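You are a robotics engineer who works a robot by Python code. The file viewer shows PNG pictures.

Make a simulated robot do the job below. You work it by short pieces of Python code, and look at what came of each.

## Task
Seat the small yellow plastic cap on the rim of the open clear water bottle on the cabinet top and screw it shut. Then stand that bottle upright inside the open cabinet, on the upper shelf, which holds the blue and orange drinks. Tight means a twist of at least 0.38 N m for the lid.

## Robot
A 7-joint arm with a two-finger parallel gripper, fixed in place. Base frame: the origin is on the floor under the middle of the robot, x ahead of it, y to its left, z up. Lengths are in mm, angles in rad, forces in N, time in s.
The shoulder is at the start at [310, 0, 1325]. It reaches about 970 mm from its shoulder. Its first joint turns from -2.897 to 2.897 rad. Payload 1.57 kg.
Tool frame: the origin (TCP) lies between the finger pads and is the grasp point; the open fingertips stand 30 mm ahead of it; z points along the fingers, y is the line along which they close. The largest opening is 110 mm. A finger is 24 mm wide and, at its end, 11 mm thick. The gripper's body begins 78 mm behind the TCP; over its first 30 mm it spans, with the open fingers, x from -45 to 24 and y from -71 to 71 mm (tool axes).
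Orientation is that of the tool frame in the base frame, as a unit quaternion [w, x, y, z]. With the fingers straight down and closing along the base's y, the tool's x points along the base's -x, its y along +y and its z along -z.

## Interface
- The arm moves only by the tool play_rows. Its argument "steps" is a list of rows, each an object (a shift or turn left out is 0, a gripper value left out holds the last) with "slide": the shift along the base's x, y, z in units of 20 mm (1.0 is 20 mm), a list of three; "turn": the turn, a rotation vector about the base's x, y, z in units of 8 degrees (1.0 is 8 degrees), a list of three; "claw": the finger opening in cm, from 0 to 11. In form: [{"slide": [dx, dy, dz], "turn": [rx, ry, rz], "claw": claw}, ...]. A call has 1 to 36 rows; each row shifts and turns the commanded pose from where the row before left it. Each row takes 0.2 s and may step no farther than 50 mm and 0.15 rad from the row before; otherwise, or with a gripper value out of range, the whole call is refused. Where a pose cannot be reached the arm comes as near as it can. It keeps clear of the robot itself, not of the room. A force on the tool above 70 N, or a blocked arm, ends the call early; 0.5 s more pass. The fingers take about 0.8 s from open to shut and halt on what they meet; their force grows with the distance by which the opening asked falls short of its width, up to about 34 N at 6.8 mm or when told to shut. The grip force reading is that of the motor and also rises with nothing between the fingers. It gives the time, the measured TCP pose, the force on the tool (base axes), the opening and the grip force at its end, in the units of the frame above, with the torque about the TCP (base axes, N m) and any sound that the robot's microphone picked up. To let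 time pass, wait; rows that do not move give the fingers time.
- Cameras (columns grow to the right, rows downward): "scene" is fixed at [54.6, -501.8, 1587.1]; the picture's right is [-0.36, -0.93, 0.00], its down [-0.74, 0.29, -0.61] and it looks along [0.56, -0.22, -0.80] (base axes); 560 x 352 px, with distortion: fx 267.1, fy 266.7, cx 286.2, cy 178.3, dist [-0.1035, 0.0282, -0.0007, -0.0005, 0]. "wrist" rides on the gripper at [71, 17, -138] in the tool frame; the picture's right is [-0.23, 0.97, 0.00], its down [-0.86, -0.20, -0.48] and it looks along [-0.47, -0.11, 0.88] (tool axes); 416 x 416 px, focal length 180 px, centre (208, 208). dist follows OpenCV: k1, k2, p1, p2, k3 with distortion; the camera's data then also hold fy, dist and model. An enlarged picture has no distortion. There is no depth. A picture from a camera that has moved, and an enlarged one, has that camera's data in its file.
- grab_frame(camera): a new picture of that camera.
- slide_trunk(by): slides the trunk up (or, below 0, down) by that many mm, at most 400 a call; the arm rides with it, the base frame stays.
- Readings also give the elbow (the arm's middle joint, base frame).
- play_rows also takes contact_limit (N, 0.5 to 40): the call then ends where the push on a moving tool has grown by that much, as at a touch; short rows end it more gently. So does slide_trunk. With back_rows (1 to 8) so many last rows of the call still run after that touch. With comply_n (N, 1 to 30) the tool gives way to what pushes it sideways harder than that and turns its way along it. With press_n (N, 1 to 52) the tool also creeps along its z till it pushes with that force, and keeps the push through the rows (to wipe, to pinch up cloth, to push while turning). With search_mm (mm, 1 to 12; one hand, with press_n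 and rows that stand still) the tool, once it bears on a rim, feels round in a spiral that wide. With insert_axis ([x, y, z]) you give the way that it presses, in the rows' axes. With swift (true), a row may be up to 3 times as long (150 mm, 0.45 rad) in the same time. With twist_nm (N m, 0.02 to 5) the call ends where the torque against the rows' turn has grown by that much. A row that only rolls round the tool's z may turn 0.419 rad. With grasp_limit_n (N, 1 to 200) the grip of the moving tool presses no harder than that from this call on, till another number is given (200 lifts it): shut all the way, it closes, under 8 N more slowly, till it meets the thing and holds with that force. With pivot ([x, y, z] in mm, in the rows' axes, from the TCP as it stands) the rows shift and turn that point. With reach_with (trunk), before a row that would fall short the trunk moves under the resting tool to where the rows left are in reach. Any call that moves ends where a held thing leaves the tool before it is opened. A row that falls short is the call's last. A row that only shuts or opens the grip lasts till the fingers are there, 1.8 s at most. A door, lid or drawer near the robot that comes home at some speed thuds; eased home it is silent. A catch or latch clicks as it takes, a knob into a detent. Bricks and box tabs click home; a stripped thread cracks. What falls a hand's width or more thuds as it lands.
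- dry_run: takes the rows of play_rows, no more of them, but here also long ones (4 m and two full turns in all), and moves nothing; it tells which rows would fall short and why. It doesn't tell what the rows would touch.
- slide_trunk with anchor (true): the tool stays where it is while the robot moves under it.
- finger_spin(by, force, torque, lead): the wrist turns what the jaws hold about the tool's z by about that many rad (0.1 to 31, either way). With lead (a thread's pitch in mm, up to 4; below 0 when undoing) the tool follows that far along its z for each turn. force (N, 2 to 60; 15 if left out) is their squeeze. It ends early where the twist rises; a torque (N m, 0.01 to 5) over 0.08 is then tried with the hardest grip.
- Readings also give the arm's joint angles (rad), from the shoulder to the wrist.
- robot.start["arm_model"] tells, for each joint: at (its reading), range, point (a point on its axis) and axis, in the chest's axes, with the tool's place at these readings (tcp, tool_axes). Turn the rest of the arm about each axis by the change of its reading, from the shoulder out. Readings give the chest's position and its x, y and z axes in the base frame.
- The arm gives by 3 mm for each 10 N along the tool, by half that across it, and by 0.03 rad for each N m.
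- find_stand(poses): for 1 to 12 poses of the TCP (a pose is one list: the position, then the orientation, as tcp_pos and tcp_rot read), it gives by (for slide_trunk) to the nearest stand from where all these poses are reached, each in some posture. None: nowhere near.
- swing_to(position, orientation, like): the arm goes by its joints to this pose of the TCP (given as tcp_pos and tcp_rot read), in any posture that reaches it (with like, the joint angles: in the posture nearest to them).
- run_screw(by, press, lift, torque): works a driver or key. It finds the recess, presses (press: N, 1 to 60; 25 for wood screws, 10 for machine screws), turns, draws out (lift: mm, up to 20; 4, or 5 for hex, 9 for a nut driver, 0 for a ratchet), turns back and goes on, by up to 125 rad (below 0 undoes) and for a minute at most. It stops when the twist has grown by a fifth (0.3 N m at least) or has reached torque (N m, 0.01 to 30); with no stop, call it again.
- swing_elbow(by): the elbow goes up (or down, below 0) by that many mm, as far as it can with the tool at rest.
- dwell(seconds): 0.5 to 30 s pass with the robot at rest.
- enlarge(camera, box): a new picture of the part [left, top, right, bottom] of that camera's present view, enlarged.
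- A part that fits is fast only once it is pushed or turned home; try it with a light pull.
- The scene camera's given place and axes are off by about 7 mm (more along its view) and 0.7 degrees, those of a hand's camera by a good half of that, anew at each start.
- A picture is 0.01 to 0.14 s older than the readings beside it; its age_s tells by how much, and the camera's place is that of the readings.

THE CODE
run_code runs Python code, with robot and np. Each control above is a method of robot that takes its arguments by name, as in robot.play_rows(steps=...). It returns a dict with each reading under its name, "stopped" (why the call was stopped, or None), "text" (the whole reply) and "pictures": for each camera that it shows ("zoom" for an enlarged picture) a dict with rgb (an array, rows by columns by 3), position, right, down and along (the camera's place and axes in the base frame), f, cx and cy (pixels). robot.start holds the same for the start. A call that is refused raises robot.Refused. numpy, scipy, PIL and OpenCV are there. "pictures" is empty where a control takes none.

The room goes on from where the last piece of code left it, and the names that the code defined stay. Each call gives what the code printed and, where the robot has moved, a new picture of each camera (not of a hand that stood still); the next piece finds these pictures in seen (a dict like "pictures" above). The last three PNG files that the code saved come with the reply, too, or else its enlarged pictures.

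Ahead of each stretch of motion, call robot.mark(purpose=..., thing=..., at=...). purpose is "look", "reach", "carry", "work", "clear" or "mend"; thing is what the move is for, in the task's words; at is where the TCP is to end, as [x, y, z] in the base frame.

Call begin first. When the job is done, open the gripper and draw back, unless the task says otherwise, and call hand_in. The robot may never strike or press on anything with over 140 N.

Request:
begin()

```text
The code runs in /workdir/runs/start0.
clock: 0.0
tcp_pos: [447.6, -228.9, 1221.9]
tcp_rot: [0.001, 0.0, 1.0, 0.0]
force: [0.2, -0.2, 0.1]
moment: [-0.01, 0.03, -0.03]
width: 110.2
grasp_force: 0.0
joint angles: [-0.038, 1.604, 1.044, 2.505, 1.114, 1.847, 0.602]
elbow: [692.6, -17.8, 1354.7]
trunk travel left (down, up): [-500.0, 110.0]
chest position: [311.4, 0.0, 1323.9]
chest axes: [[1.0, 0.0002, -0.0006], [-0.0002, 1.0, 0.0001], [0.0006, -0.0001, 1.0]]
at 0 s; pictures: scene, wrist
```

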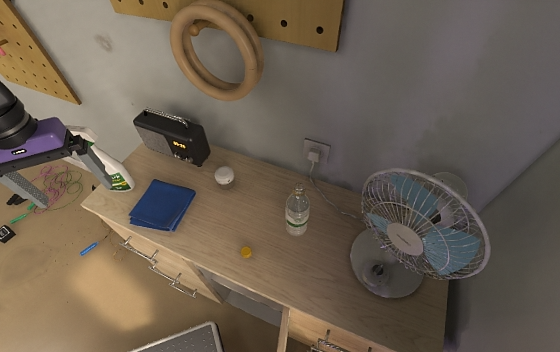

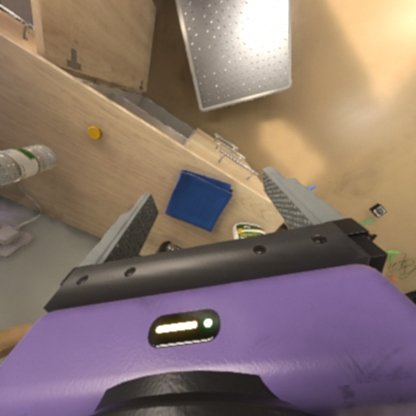

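```python
import json
s=robot.start
for k,v in s.items():
    if k not in('pictures','text'): print(k,v)
for c,p in s['pictures'].items():
    print(c,{k:v for k,v in p.items() if k!='rgb'})
from PIL import Image
def save(p,name,sc=1):
    im=Image.fromarray(p['rgb'])
    if sc!=1: im=im.resize((int(im.width*sc),int(im.height*sc)),Image.LANCZOS)
    im.save(name)
z=robot.enlarge(camera='scene',box=[200,160,360,280])
print({k:v for k,v in z['pictures']['zoom'].items() if k!='rgb'}, z['pictures']['zoom']['rgb'].shape)
save(z['pictures']['zoom'],'a.png')
save(s['pictures']['scene'],'b.png',2.5)
save(s['pictures']['wrist'],'c.png',2.5)
```

```text
stopped None
clock 0.0
tcp_pos [447.6, -228.9, 1221.9]
tcp_rot [0.001, 0.0, 1.0, 0.0]
force [0.2, -0.2, 0.1]
moment [-0.01, 0.03, -0.03]
width 110.2
grasp_force 0.0
joint angles [-0.038, 1.604, 1.044, 2.505, 1.114, 1.847, 0.602]
elbow [692.6, -17.8, 1354.7]
trunk travel left (down, up) [-500.0, 110.0]
chest position [311.4, 0.0, 1323.9]
chest axes [[1.0, 0.0002, -0.0006], [-0.0002, 1.0, 0.0001], [0.0006, -0.0001, 1.0]]
arm_model {'at': [-0.03822, 1.60431, 1.04301, 2.50437, 1.11422, 1.84656, 0.60161], 'range': [[-2.86234, 2.86234], [-1.46608, 2.16421], [-2.56563, 2.56563], [0.03491, 2.56563], [-2.86234, 2.86234], [-2.00713, 2.00713], [-3.00197, 3.00197]], 'point': [[-0.8, 0.2, 100.9], [-0.8, 0.1, 0.9], [113.6, 4.5, 4.9], [380.9, -18.2, 33.1], [318.1, -102.7, 78.7], [135.5, -228.0, 141.3], [135.6, -228.0, 71.3]], 'axis': [[0.0006, -0.0001, -1.0], [0.0381, -0.9993, 0.0001], [0.9987, 0.0381, 0.0341], [0.0487, -0.5022, -0.8634], [-0.7934, -0.5446, 0.272], [0.5661, -0.8243, 0.0007], [0.0006, -0.0004, -1.0]], 'slides': [False, False, False, False, False, False, False], 'tcp': [135.7, -228.1, -101.7], 'tool_axes': [[-1.0, -0.0001, -0.0006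], [-0.0001, 1.0, -0.0004], [0.0006, -0.0004, -1.0]]}
scene {'position': array([  54.6, -501.8, 1587.1]), 'right': array([-0.365, -0.931,  0.   ]), 'down': array([-0.7401,  0.2902, -0.6066]), 'along': array([ 0.5648, -0.2214, -0.795 ]), 'f': 267.1, 'cx': 286.2, 'cy': 178.3, 'fy': 266.7, 'dist': array([-0.1035,  0.0282, -0.0007, -0.0005,  0.    ]), 'model': 'radial', 'age_s': 0.076}
wrist {'position': array([ 374.7, -210.4, 1360. ]), 'right': array([2.251e-01, 9.743e-01, 1.000e-04]), 'down': array([ 0.8554, -0.1977,  0.4787]), 'along': array([ 0.4664, -0.1077, -0.878 ]), 'f': 180.1, 'cx': 208.0, 'cy': 208.0, 'age_s': 0.034}
{'position': array([  54.6, -501.8, 1587.1]), 'right': array([-0.365, -0.931,  0.   ]), 'down': array([-0.7401,  0.2902, -0.6066]), 'along': array([ 0.5648, -0.2214, -0.795 ]), 'f': 759.6, 'cx': 298.1, 'cy': 52.5, 'age_s': 0.076} (350, 560, 3)
at 0 s; pictures: a.png, b.png, c.png
```

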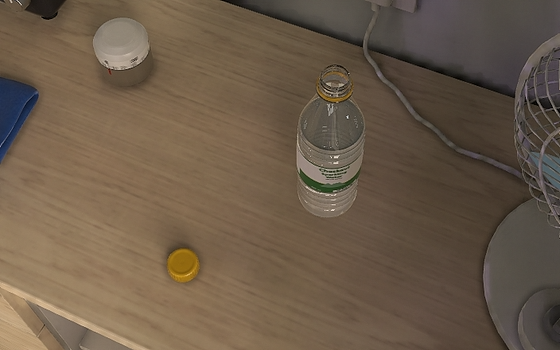

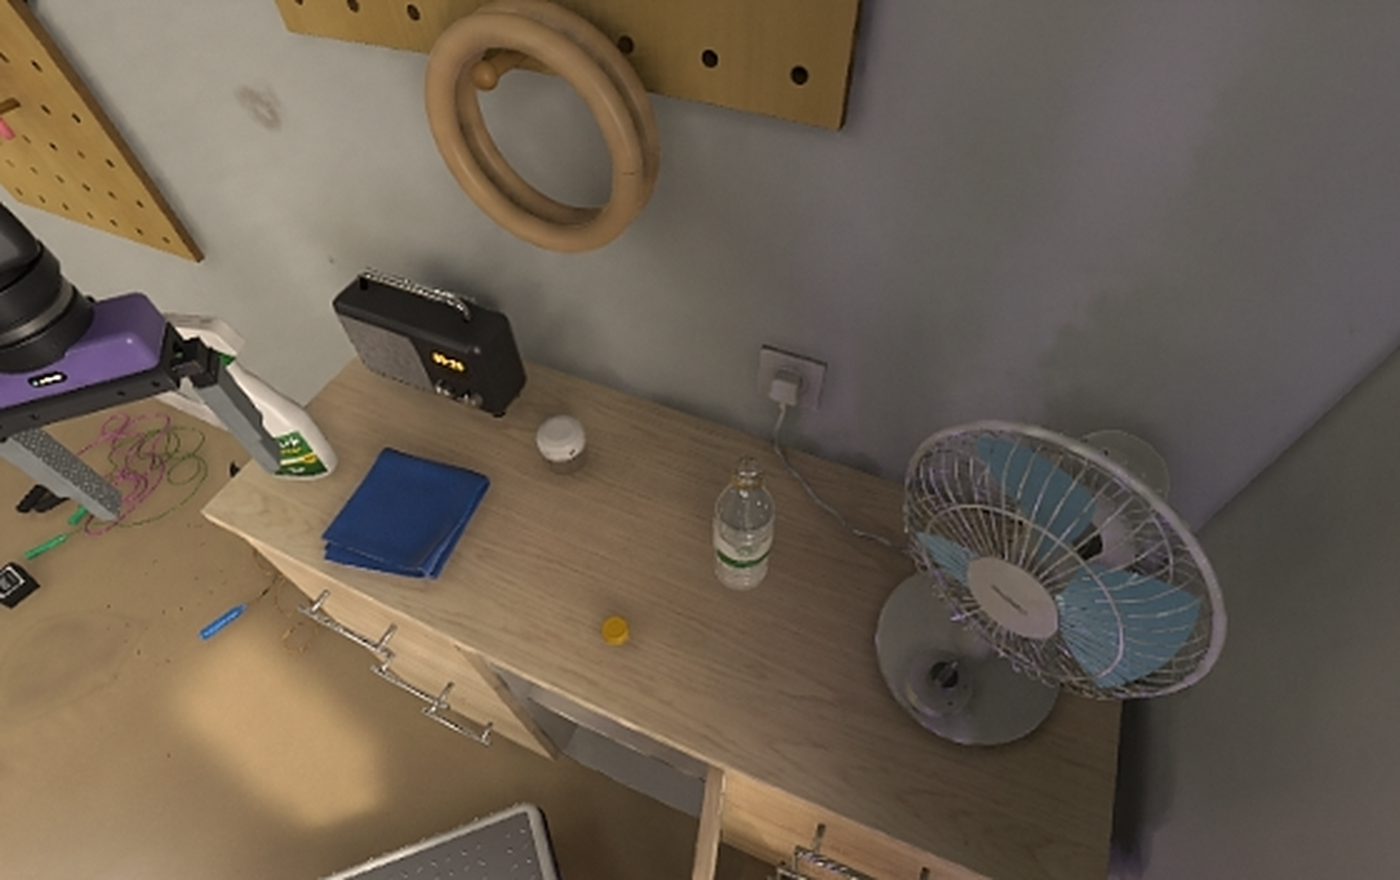

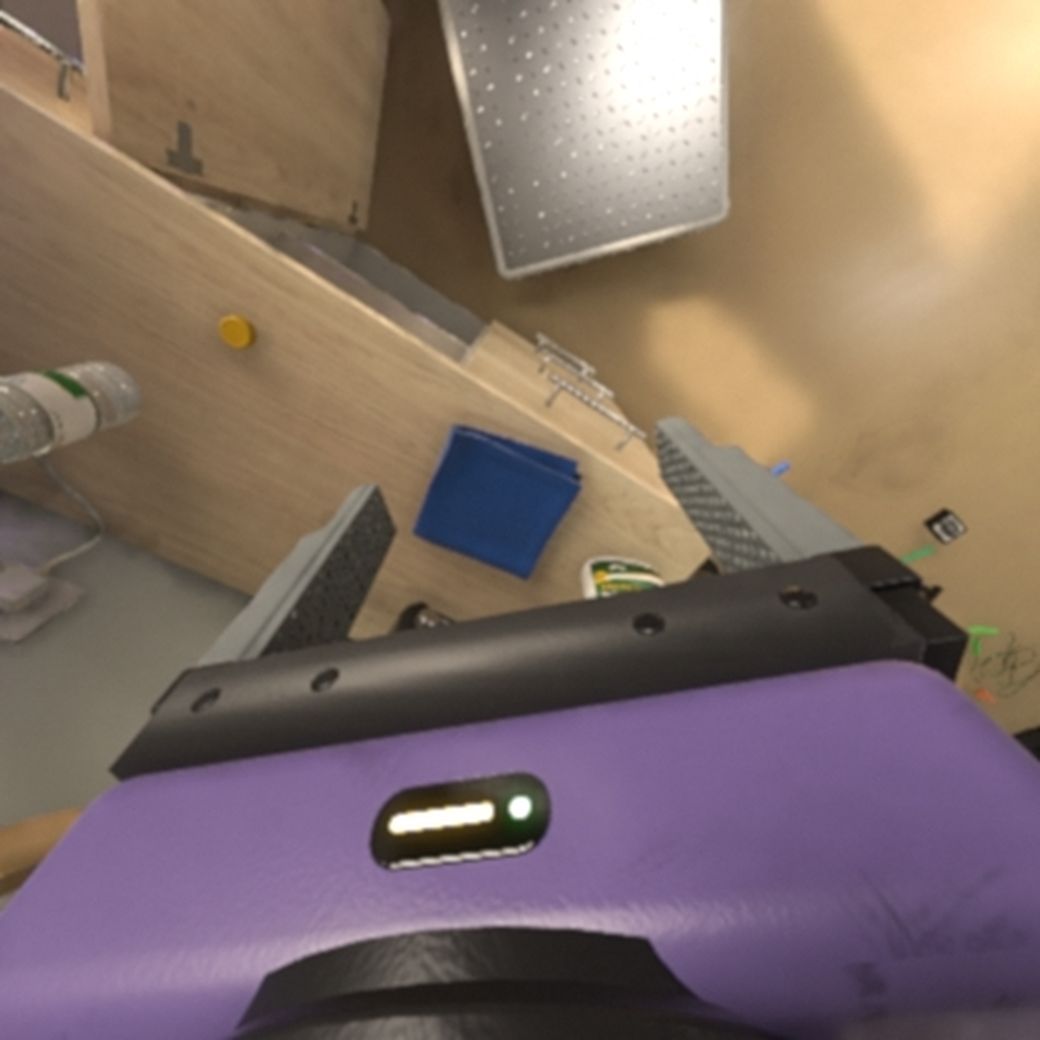

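```python
import cv2
from scipy.spatial.transform import Rotation as Rot
np.set_printoptions(precision=3,suppress=True)
def ray(p,u,v):
    fy=p.get('fy',p['f'])
    if 'dist' in p and p['dist'] is not None:
        K=np.array([[p['f'],0,p['cx']],[0,fy,p['cy']],[0,0,1.]])
        x,y=cv2.undistortPointsIter(np.array([[[u,v]]],float),K,np.array(p['dist'],float),None,None,(3,100,1e-9))[0,0]
    else:
        x=(u-p['cx'])/p['f'];y=(v-p['cy'])/fy
    d=np.array(p['along'])+x*np.array(p['right'])+y*np.array(p['down'])
    return np.array(p['position'],float),d/np.linalg.norm(d)
def proj(p,X):
    X=np.atleast_2d(np.array(X,float))-np.array(p['position'])
    c=np.stack([X@np.array(p['right']),X@np.array(p['down']),X@np.array(p['along'])],1)
    x=c[:,0]/c[:,2];y=c[:,1]/c[:,2]
    if 'dist' in p and p['dist'] is not None:
        k1,k2,p1,p2,k3=p['dist'];r2=x*x+y*y;q=1+k1*r2+k2*r2*r2+k3*r2**3
        x,y=x*q+2*p1*x*y+p2*(r2+2*x*x),y*q+p1*(r2+2*y*y)+2*p2*x*y
    return np.stack([p['cx']+p['f']*x,p['cy']+p.get('fy',p['f'])*y],1)
def tri(*rs):
    A=np.zeros((3,3));b=np.zeros(3)
    for o,d in rs:
        M=np.eye(3)-np.outer(d,d);A+=M;b+=M@o
    X=np.linalg.solve(A,b)
    return X,[round(float(np.linalg.norm(np.cross(X-o,d))),1) for o,d in rs]
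def onz(r,z):
    o,d=r;return o+d*(z-o[2])/d[2]
S0=s['pictures']['scene'];W0=s['pictures']['wrist']
def zoom(cam,box,name=None,sc=1):
    p=robot.enlarge(camera=cam,box=[int(round(b)) for b in box])['pictures']['zoom']
    if name: save(p,name,sc)
    return p
k=2.5
def S(u,v): return ray(S0,(u+.5)/k-.5,(v+.5)/k-.5)
def W(u,v): return ray(W0,(u+.5)/k-.5,(v+.5)/k-.5)
print('cap',tri(S(615,628),W(235,331)))
print('cloth1',tri(S(433,577),W(457,427)))
print('cloth2',tri(S(488,478),W(415,533)))
print('cloth3',tri(S(387,449),W(528,577)))
print('doortop',tri(S(715,768),W(100,135)))
print('bottle base',tri(S(740,570),W(118,393)))
print('plate',tri(S(535,805),W(503,277)))
Z1=zoom('scene',[270,175,330,245],'a.png',2)
Z2=zoom('scene',[170,245,330,352],'b.png',2)
Z3=zoom('wrist',[0,0,210,210],'c.png',2)
for z in(Z1,Z2,Z3): print(z['rgb'].shape,z['f'],z['cx'],z['cy'])
```

```text
cap (array([ 360.055, -499.569,  877.499]), [2.5, 2.5])
cloth1 (array([ 503.794, -313.336,  869.906]), [0.7, 0.7])
cloth2 (array([ 620.391, -402.591,  874.883]), [0.7, 0.7])
cloth3 (array([ 715.236, -279.599,  879.228]), [1.4, 1.4])
doortop (array([ 186.995, -551.061,  846.982]), [3.3, 3.3])
bottle base (array([ 385.241, -662.095,  863.367]), [0.5, 0.5])
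plate (array([ 369.036, -250.877,  184.749]), [0.1, 0.1])
(350, 560, 3) 1319.9 210.9 16.3
(350, 560, 3) 795.5 395.2 -200.9
(416, 416, 3) 356.8 412.0 412.0
at 0 s; pictures: a.png, b.png, c.png
```

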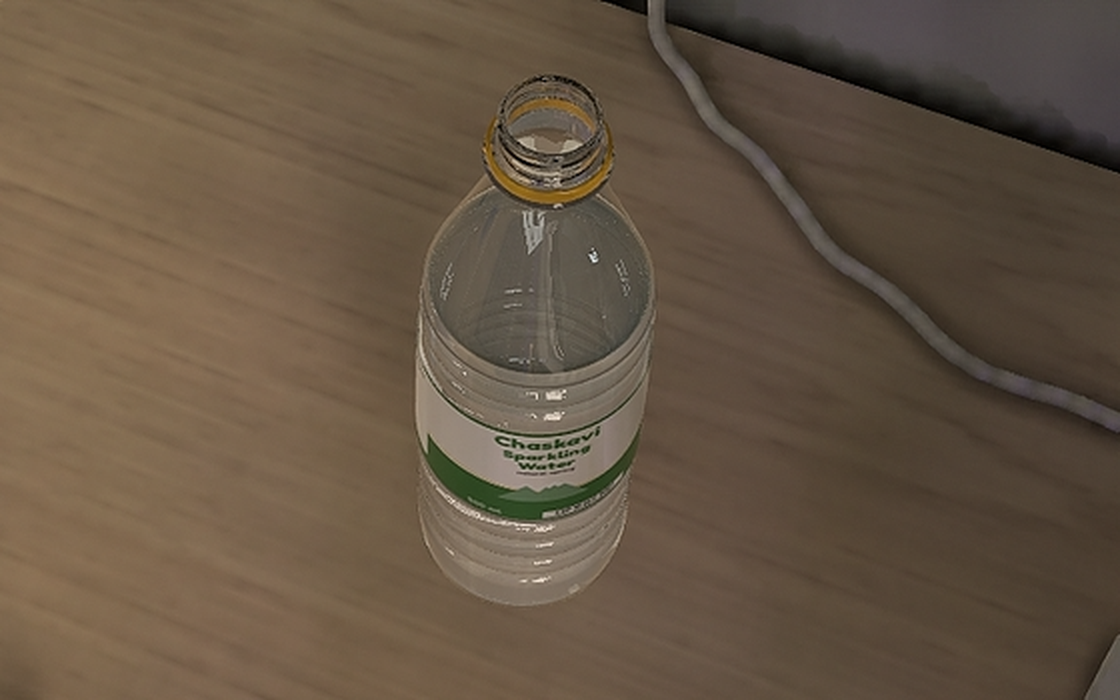

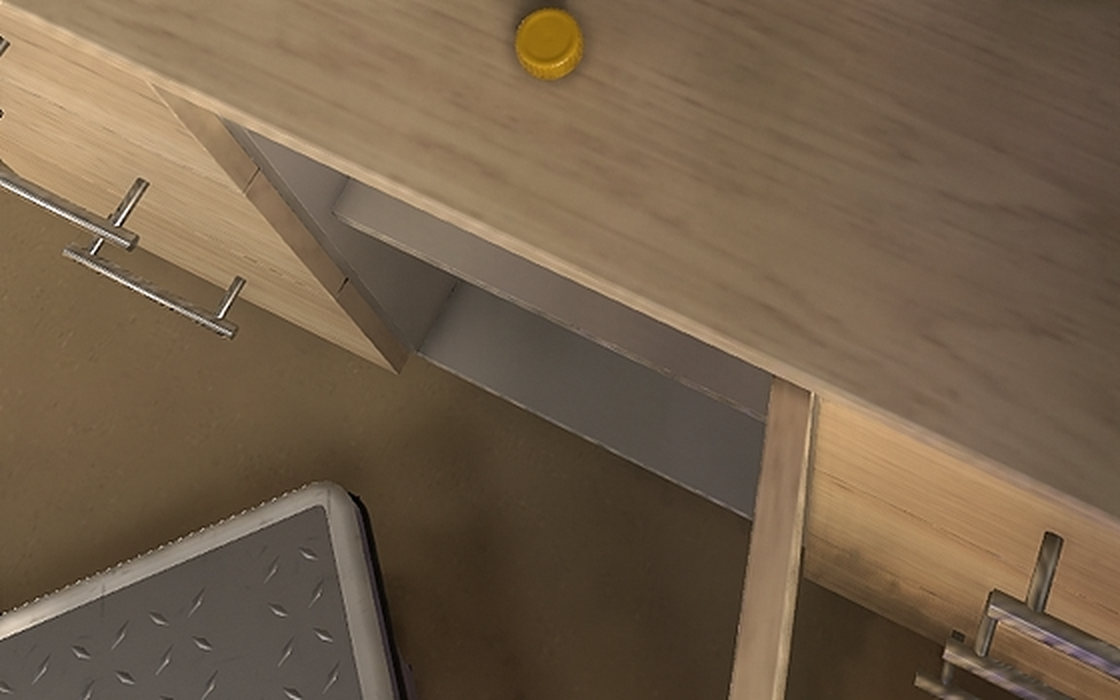

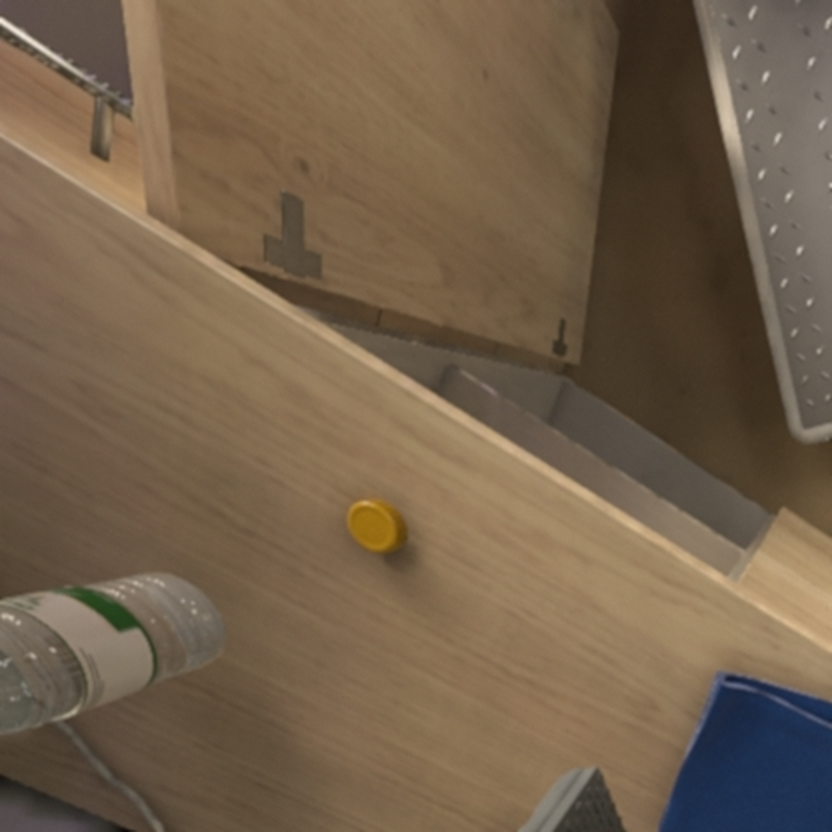

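```python
def R2(p,u,v,k=2): return ray(p,(u+.5)/k-.5,(v+.5)/k-.5)
print('cap top',tri(R2(Z2,549,36),R2(Z3,373,526)))
print('floor of cab left corner',tri(R2(Z2,416,351),R2(Z3,775,517)))
print('drawer bottom corner',tri(R2(Z2,399,373),R2(Z3,783,508)))
def plane(p,a,b,k=2):
    o,d1=R2(p,*a,k);_,d2=R2(p,*b,k);n=np.cross(d1,d2);return o,n/np.linalg.norm(n)
def hit(r,pl):
    o,d=r;return o+d*((pl[0]-o)@pl[1])/(d@pl[1])
pl=plane(Z3,(452,366),(745,549))
print('shelf front',hit(R2(Z2,333,211),pl),hit(R2(Z2,765,421),pl))
pl=plane(Z3,(565,377),(772,515))
print('bottom front',hit(R2(Z2,416,351),pl),hit(R2(Z2,752,519),pl))
pl=plane(Z3,(0,135),(832,640))
print('top front',hit(R2(Z2,0,5),pl),hit(R2(Z2,1120,543),pl))
for z in (855,860,865):
    print(z,onz(R2(Z2,0,5),z),onz(R2(Z2,1120,543),z),onz(R2(Z3,0,135),z),onz(R2(Z3,832,640),z))
Z4=zoom('scene',[225,235,270,270],'a.png',2)
Z5=zoom('wrist',[60,100,130,170],'b.png',2)
Z6=zoom('scene',[280,178,320,203],'c.png',2)
for z in(Z4,Z5,Z6): print(z['rgb'].shape,z['f'],z['cx'],z['cy'])
```

```text
cap top (array([ 361.159, -500.538,  875.224]), [2.3, 2.3])
floor of cab left corner (array([ 470.42 , -315.371,   93.014]), [0.4, 0.4])
drawer bottom corner (array([ 459.482, -298.415,   92.672]), [1.6, 1.6])
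shelf front [ 805.713 -193.115 -419.244] [ 263.906 -564.356  354.431]
bottom front [ 419.095 -338.001  276.424] [ 268.622 -547.029  -97.037]
top front [ 667.087 -155.002  543.016] [  82.2   -635.156  949.918]
855 [ 484.069 -258.629  855.   ] [  86.311 -655.021  855.   ] [ 141.083 -603.052  855.   ] [ 499.519 -233.763  855.   ]
860 [ 481.136 -260.29   860.   ] [  86.095 -653.975  860.   ] [ 143.396 -599.164  860.   ] [ 498.284 -233.532  860.   ]
865 [ 478.203 -261.951  865.   ] [  85.878 -652.928  865.   ] [ 145.709 -595.276  865.   ] [ 497.048 -233.3    865.   ]
(350, 560, 3) 2565.0 657.0 -548.4
(416, 416, 3) 1070.4 879.5 641.8
(350, 560, 3) 3727.7 86.4 3.9
at 0 s; pictures: a.png, b.png, c.png
```

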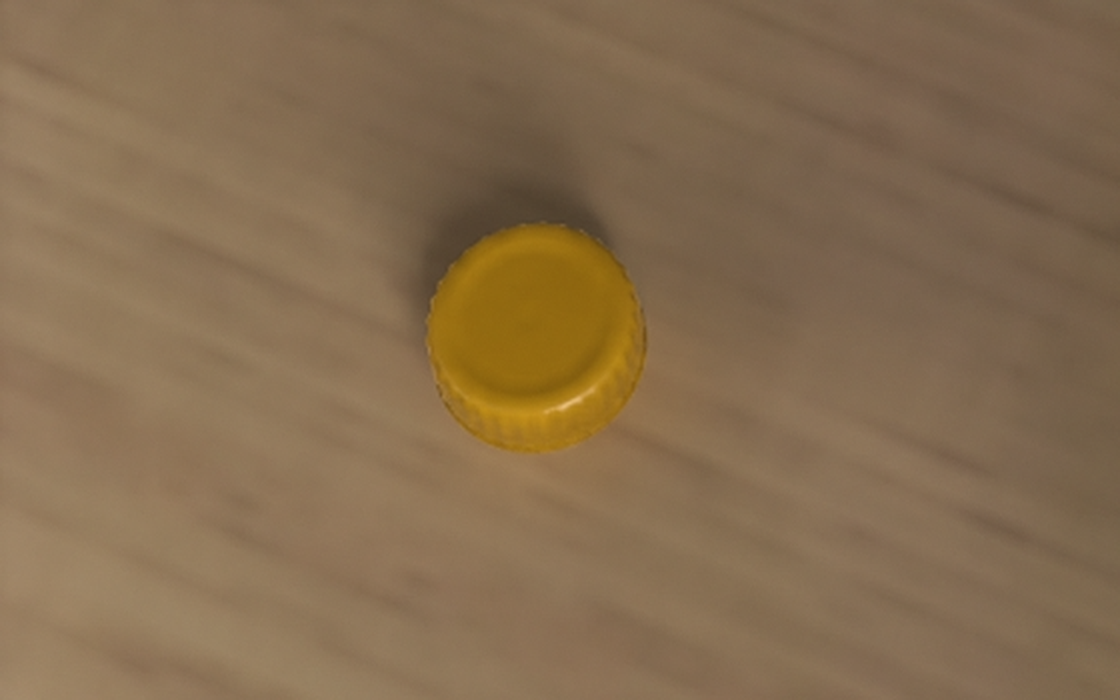

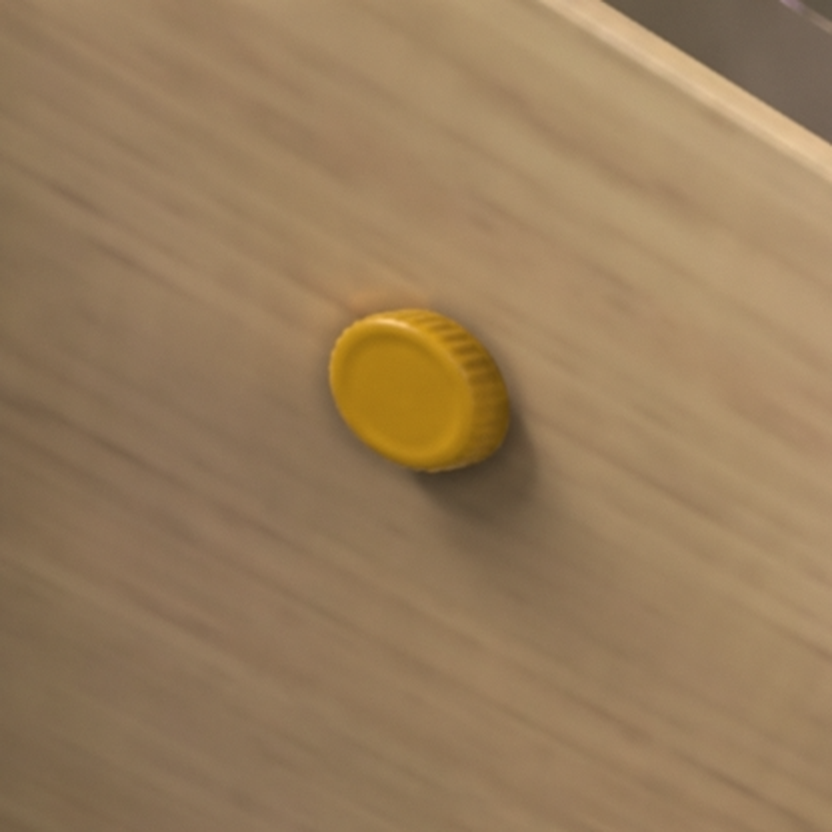

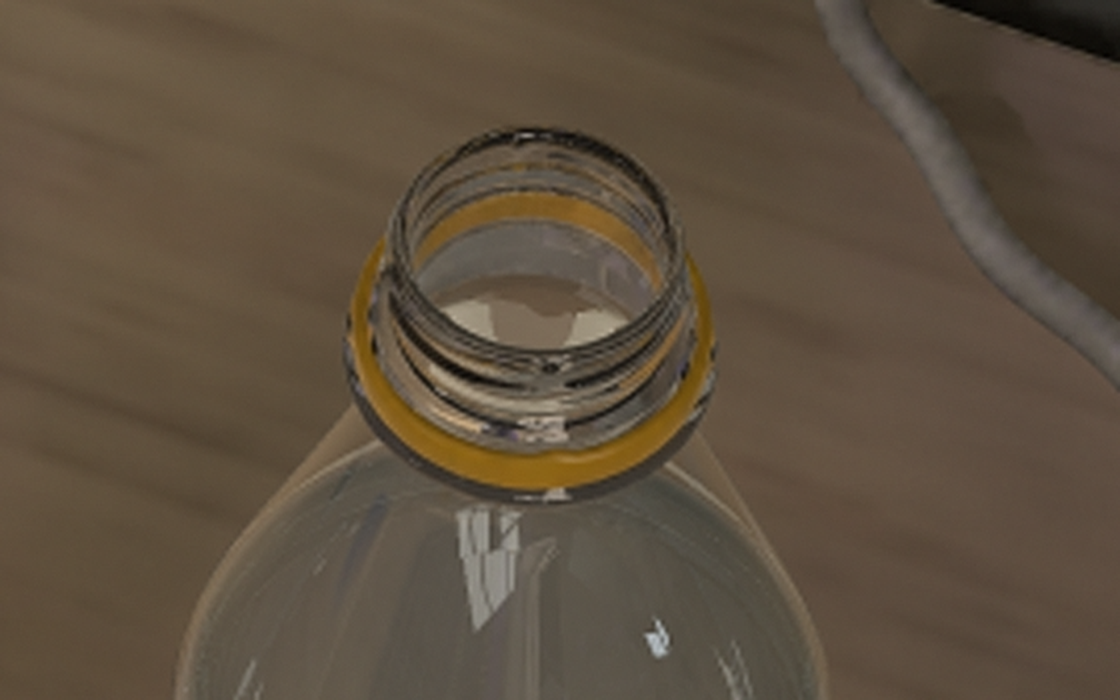

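```python
A_=np.array([1,1,0])/2**.5; D_=np.array([1,-1,0])/2**.5; UP=np.array([0,0,1.])
def cab(X): return np.array([X@A_,X@D_,X[2]])
def base(a,d,z): return a*A_+d*D_+z*UP
pL=(base(109.6,0,0),A_)
print('shelf left top',cab(hit(R2(Z2,333,211),pL)),cab(hit(R2(Z2,338,219),pL)))
X=onz(R2(Z3,565,377),93);print('bottom right',cab(X))
pR=(X,A_)
print('shelf right',cab(hit(R2(Z3,449,367),pR)),cab(hit(R2(Z3,456,366),pR)))
pF=(base(0,555,0),D_)
print('left wall front edge',cab(hit(R2(Z2,228,120),pF)),cab(hit(R2(Z2,241,126),pF)),cab(hit(R2(Z2,416,351),pF)))
print('door bottom',cab(onz(R2(Z3,580,365),93)),cab(onz(R2(Z3,619,38),93)))
print('door top',cab(onz(R2(Z2,773,376),835)),cab(onz(R2(Z2,728,700),835)),cab(onz(R2(Z2,812,393),835)),cab(onz(R2(Z3,180,228),835)),cab(onz(R2(Z3,158,0),835)))
capX,e=tri(R2(Z4,535,316),R2(Z5,402,392));print(capX,e)
o=Z4['position'];dep=(capX-o)@Z4['along'];print('cap dia',218/2/Z4['f']*dep)
# bottle
for z in(858,862,866):
    B=onz(R2(Z1,523,525),z);dep=(B-o)@Z1['along'];print(B,'dia',208/2/Z1['f']*dep)
    r=R2(Z6,537,243);T,e=tri(r,(B,UP));print(' top',T,e,'neck od',292/2/Z6['f']*((T-o)@Z6['along']),'flange',372/2/Z6['f']*((T-o)@Z6['along']+13))
print('wall', cab(onz(S(640,395),862)),cab(onz(S(850,462),862)))
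print('fan base',onz(S(965,660),880),cab(onz(S(965,660),880)))
pW=(base(0,900,0),D_)
for uv in[(570,248),(655,170),(430,90)]: print('ring',hit(S(*uv),pW),cab(hit(S(*uv),pW)))
pW=(base(0,960,0),D_)
for uv in[(840,127)]: print('pegboard',hit(S(*uv),pW),cab(hit(S(*uv),pW)))
for z in (1050,1100,1150,1200): print('fan left',onz(S(903,500),z),'top',onz(S(990,422),z+100),'hub',onz(S(1012,598),z))
```

```text
shelf left top [109.6   571.198 447.056] [109.6   570.598 430.184]
bottom right [-256.338  555.269   93.   ]
shelf right [-256.338  571.073  460.619] [-256.338  568.759  445.829]
left wall front edge [109.557 555.    672.871] [100.325 555.    673.486] [109.072 555.     94.924]
door bottom [-243.123  529.041   93.   ] [-337.366  177.373   93.   ]
door top [-248.885  528.156  835.   ] [-279.792  415.603  835.   ] [-267.     528.748  835.   ] [-253.919  521.32   835.   ] [-278.466  428.536  835.   ]
[ 361.195 -500.856  875.526] [1.7, 1.7]
cap dia 31.389334466956686
[ 386.189 -664.668  858.   ] dia 63.26947400824845
 top [ 386.132 -664.784 1071.816] [0.1, 0.1] neck od 24.791637825915505 flange 32.23252471629782
[ 384.369 -663.775  862.   ] dia 62.92236401506097
 top [ 384.313 -663.89  1074.643] [0.1, 0.1] neck od 24.65562554871942 flange 32.05924880151377
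[ 382.55  -662.881  866.   ] dia 62.57525402187349
 top [ 382.494 -662.996 1077.47 ] [0.1, 0.1] neck od 24.519613271523337 flange 31.885972886729714
wall [ 44.6   942.548 862.   ] [-270.527  948.494  862.   ]
fan base [ 183.993 -844.512  880.   ] [-467.057  727.263  880.   ]
ring [ 695.515 -577.277 1135.724] [  83.607  900.    1135.724]
ring [ 613.374 -659.419 1256.564] [ -32.559  900.    1256.564]
ring [ 792.805 -479.987 1292.558] [ 221.195  900.    1292.558]
pegboard [ 546.138 -811.507 1303.005] [-187.645  960.    1303.005]
fan left [ 310.24  -794.917 1050.   ] top [ 303.618 -853.14  1150.   ] hub [ 184.207 -832.731 1050.   ]
fan left [ 286.442 -767.63  1100.   ] top [ 275.133 -812.95  1200.   ] hub [ 172.142 -801.924 1100.   ]
fan left [ 262.644 -740.343 1150.   ] top [ 246.648 -772.76  1250.   ] hub [ 160.076 -771.117 1150.   ]
fan left [ 238.846 -713.056 1200.   ] top [ 218.163 -732.57  1300.   ] hub [ 148.011 -740.309 1200.   ]
at 0 s; pictures: none, as the robot has not moved
```

```python
AM=s['arm_model'];q0=np.array(AM['at']);RNG=np.array(AM['range'])
PT=np.array(AM['point']);AX=np.array(AM['axis']);AX/=np.linalg.norm(AX,axis=1)[:,None]
def fk(q,chest=np.array([311.4,0,1323.9])):
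    R=np.eye(3);t=np.zeros(3);pts=[];axs=[]
    for i in range(7):
        p=R@PT[i]+t;a=R@AX[i];pts.append(p+chest);axs.append(a)
        Ri=Rot.from_rotvec(a*(q[i]-q0[i])).as_matrix()
        R=Ri@R;t=Ri@(t-p)+p
    return R@np.array(AM['tcp'])+t+chest,R@np.array(AM['tool_axes']).T,np.array(pts),np.array(axs)
def ik(P,Rm,q,chest=np.array([311.4,0,1323.9]),it=60):
    q=np.array(q,float)
    for _ in range(it):
        p,R,pts,axs=fk(q,chest)
        e=np.r_[(P-p)/300,Rot.from_matrix(Rm@R.T).as_rotvec()]
        if np.linalg.norm(e)<1e-5:break
        J=np.vstack([np.cross(axs,p-pts).T/300,axs.T])
        dq=J.T@np.linalg.solve(J@J.T+1e-4*np.eye(6),e)
        q=np.clip(q+dq*min(1,.3/np.abs(dq).max()),RNG[:,0],RNG[:,1])
    return q,np.linalg.norm(e)
def Q2R(q): return Rot.from_quat([q[1],q[2],q[3],q[0]]).as_matrix()
def R2Q(R):
    x,y,z,w=Rot.from_matrix(R).as_quat();return [float(w),float(x),float(y),float(z)]
RD=np.diag([-1.,1,-1])
def down(yaw): return Rot.from_euler('z',yaw,degrees=True).as_matrix()@RD
def rows_from(Ps,Rs,claws=None):
    out=[]
    for i in range(1,len(Ps)):
        r={'slide':[float(x) for x in (np.array(Ps[i])-np.array(Ps[i-1]))/20],'turn':[float(x) for x in np.degrees(Rot.from_matrix(Rs[i]@Rs[i-1].T).as_rotvec())/8]}
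        if claws is not None: r['claw']=float(claws[i])
        out.append(r)
    return out
q=q0.copy();P0=np.array(s['tcp_pos'])
for t in np.linspace(0,1,20): q,e=ik(P0+(np.array([361,-501,895])-P0)*t,down(90*t),q)
print(q,e,fk(q)[2][3])
for t in np.linspace(0,1,20): q,e=ik(np.array([361,-501,895])*(1-t)+np.array([384,-664,1105])*t,down(90+70*t),q)
print(q,e,fk(q)[2][3])
d=robot.dry_run(steps=rows_from([P0,[361,-501,895],[384,-664,1105]],[down(0),down(90),down(160)]))
print(d['text'])
```

```text
[ 0.631  1.199  1.708  1.683  1.957  1.484 -0.787] 4.275264484972607e-06 [ 573.921 -238.971 1181.555]
[ 1.006  1.49   1.331  0.999  1.77   1.726 -1.631] 3.87480102943743e-06 [ 483.282 -341.5   1303.067]
every row is in reach
at 0 s; pictures: scene, wrist
```

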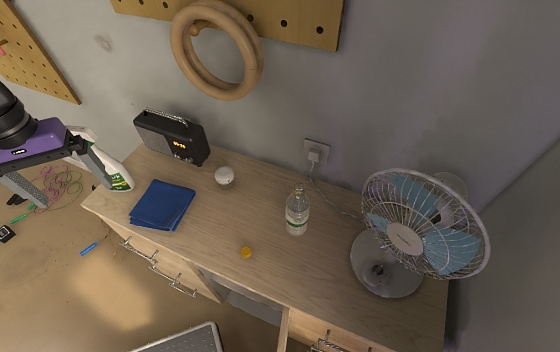

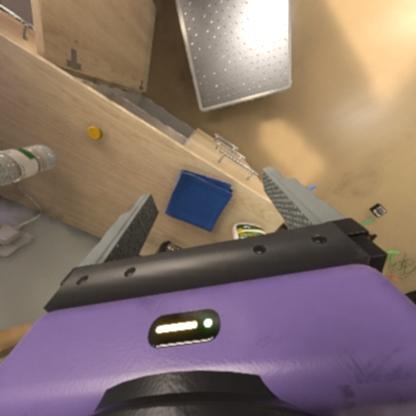

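```python
F1=zoom('wrist',[115,175,185,245],'a.png',2)
F2=zoom('wrist',[240,150,310,220],'b.png',2)
F3=zoom('scene',[10,150,130,225],'c.png',2)
W0z=[zoom('wrist',[x,y,x+139,y+139]) for y in (0,139) for x in (0,139,277)]
```

```text
at 0 s; pictures: a.png, b.png, c.png
```

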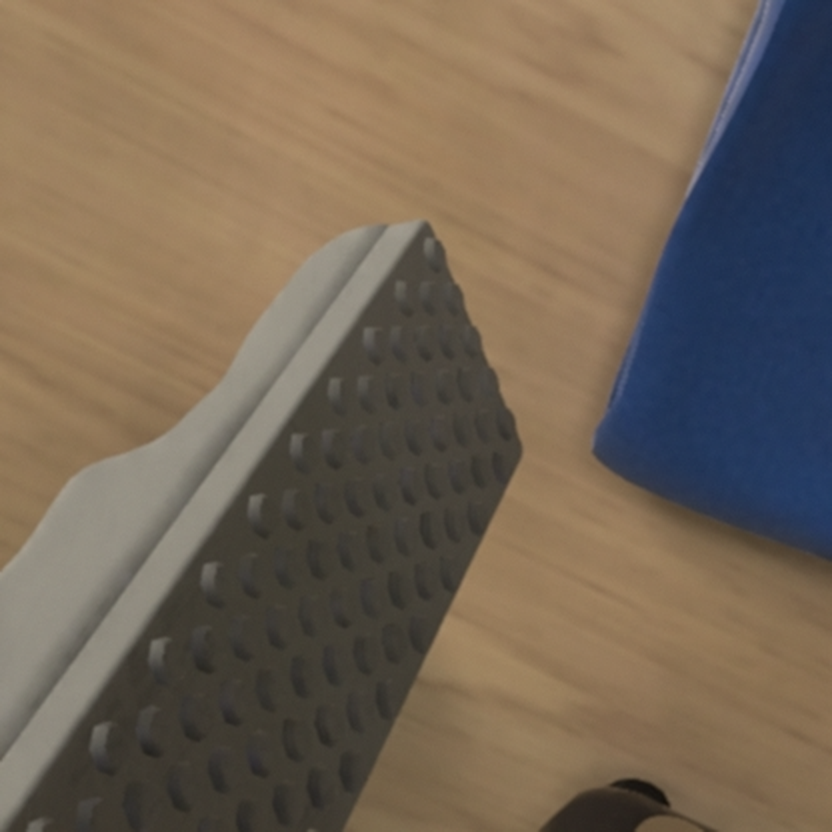

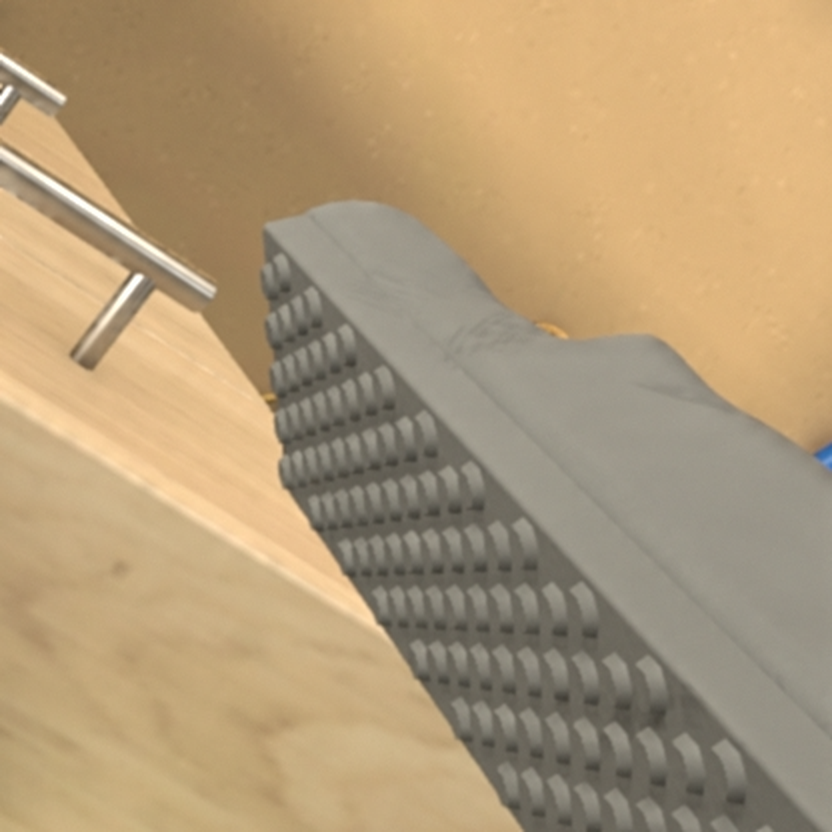

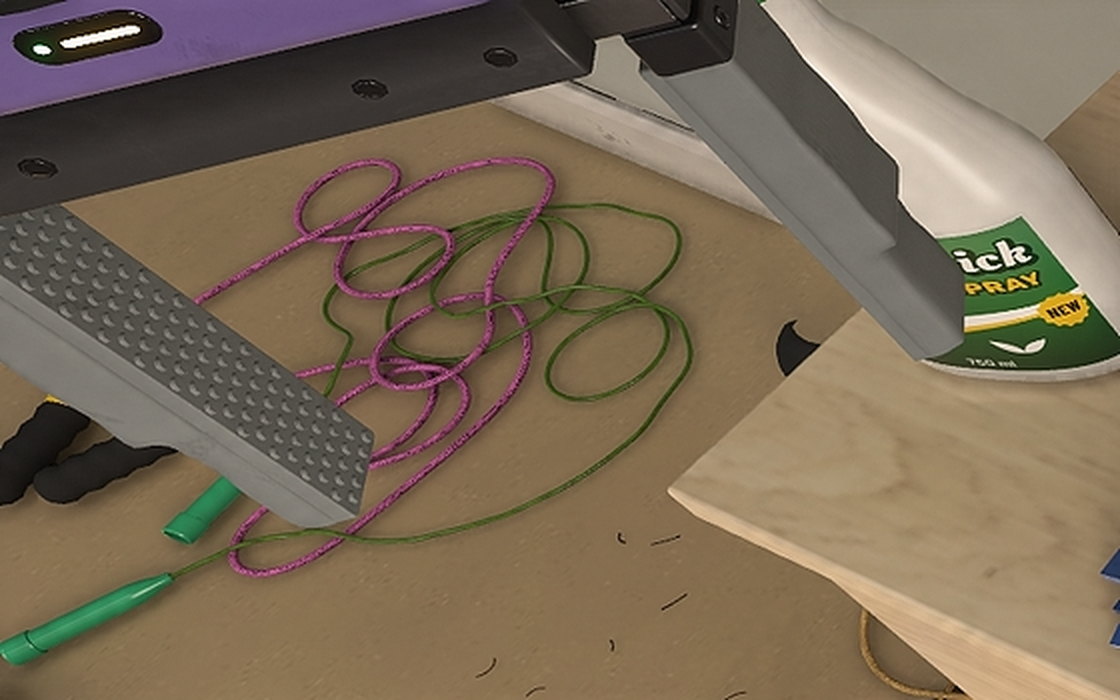

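```python
R0=Q2R(s['tcp_rot'])
def toolpt(st,p): return np.array(st['tcp_pos'])+np.array(p,float)@Q2R(st['tcp_rot']).T
for F,pts in((F1,[(12,-55,30),(-12,-55,30)]),(F2,[(12,55,30),(-12,55,30)]),(F3,[(12,55,30),(-12,55,30),(12,-55,30)])):
    print((proj(F,toolpt(s,pts))+.5)*2-.5)
st=s
CP=np.array(s['tcp_pos']);CR=Q2R(s['tcp_rot'])   # commanded pose
def show(r):
    for k in r:
        if k not in('pictures','text','chest axes'): print(' ',k,r[k])
def play(rows,**kw):
    global st
    st=robot.play_rows(steps=rows,**kw);show(st);return st
def ease(n,a=0.3):
    t=(np.arange(n)+.5)/n;v=np.minimum(1,np.minimum(t,1-t)/a);v=np.sin(v*np.pi/2)
    return np.r_[0,np.cumsum(v)/v.sum()]
def line(P1,R1,n,claw=None,c0=None,P=None,R=None):
    P=CP if P is None else P;R=CR if R is None else R
    ts=ease(n);rv=Rot.from_matrix(R1@R.T).as_rotvec()
    Ps=[P+(np.array(P1)-P)*t for t in ts];Rs=[Rot.from_rotvec(rv*t).as_matrix()@R for t in ts]
    cl=None if claw is None else [claw]*(n+1)
    return rows_from(Ps,Rs,cl)
def go(P1,R1,n,claw=None,**kw):
    global CP,CR
    r=play(line(P1,R1,n,claw),**kw);CP=np.array(P1,float);CR=R1
    if r['stopped']: CP=np.array(r['tcp_pos']);CR=Q2R(r['tcp_rot'])
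    return r
robot.mark(purpose='reach',thing='yellow plastic cap',at=[361,-501,896])
go([361,-501,950],down(150),24,claw=5.6)
```

```text
[[432.034 232.05 ]
 [529.825 466.738]]
[[232.901 247.696]
 [258.72  514.687]]
[[337.773 514.011]
 [357.627 426.438]
 [895.44  360.372]]
  stopped None
  clock 5.8
  tcp_pos [359.0, -499.2, 951.2]
  tcp_rot [-0.002, 0.966, -0.259, 0.0]
  force [-0.1, -0.1, 0.1]
  moment [-0.04, -0.04, 0.03]
  width 55.7
  grasp_force 0.0
  joint angles [0.658, 1.471, 1.826, 1.756, 1.717, 1.344, -1.92]
  elbow [586.9, -259.7, 1276.8]
  joints allow a turn about the tool's z of [4.887, -1.047]
  trunk travel left (down, up) [-500.0, 110.0]
  chest position [311.7, 0.2, 1325.0]
at 6 s; pictures: scene, wrist
```

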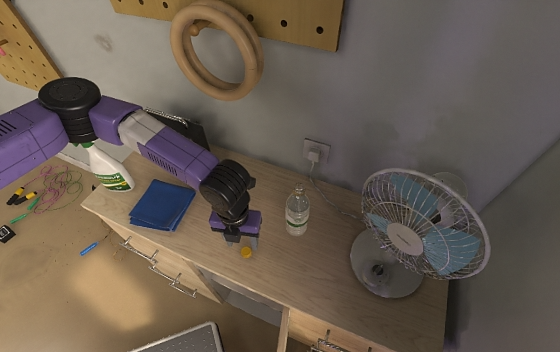

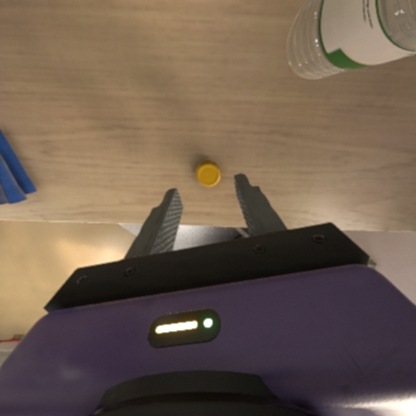

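```python
st1=st;W1=seen['wrist'];S1=seen['scene']
G1=zoom('wrist',[160,140,260,240],'a.png',2)
G2=zoom('scene',[215,222,275,265],'b.png',2)
G3=zoom('wrist',[175,140,245,210],'c.png',2)
W1z=[zoom('wrist',[x,y,x+139,y+139]) for y in (0,139) for x in (0,139,277)]
w=st['width']/2
for F in (G1,G2):
    print((proj(F,toolpt(st,[(12,-w,30),(-12,-w,30),(12,w,30),(-12,w,30)]))+.5)*2-.5)
for p,t in((W0,s),(W1,st1),(G1,st1)):
    R=Q2R(t['tcp_rot']);print((p['position']-t['tcp_pos'])@R,p['right']@R,p['down']@R,p['along']@R)
```

```text
[[151.88  397.425]
 [208.574 566.98 ]
 [607.38  297.23 ]
 [638.536 478.345]]
[[393.971 294.962]
 [355.227 429.088]
 [716.054 342.008]
 [683.754 478.065]]
[  72.624   18.5   -138.246] [-0.225  0.974  0.   ] [-0.856 -0.198 -0.477] [-0.465 -0.108  0.879]
[  72.427   17.128 -138.842] [-0.226  0.974  0.001] [-0.855 -0.198 -0.48 ] [-0.467 -0.109  0.877]
[  72.427   17.128 -138.842] [-0.226  0.974  0.001] [-0.855 -0.198 -0.48 ] [-0.467 -0.109  0.877]
at 6 s; pictures: a.png, b.png, c.png
```

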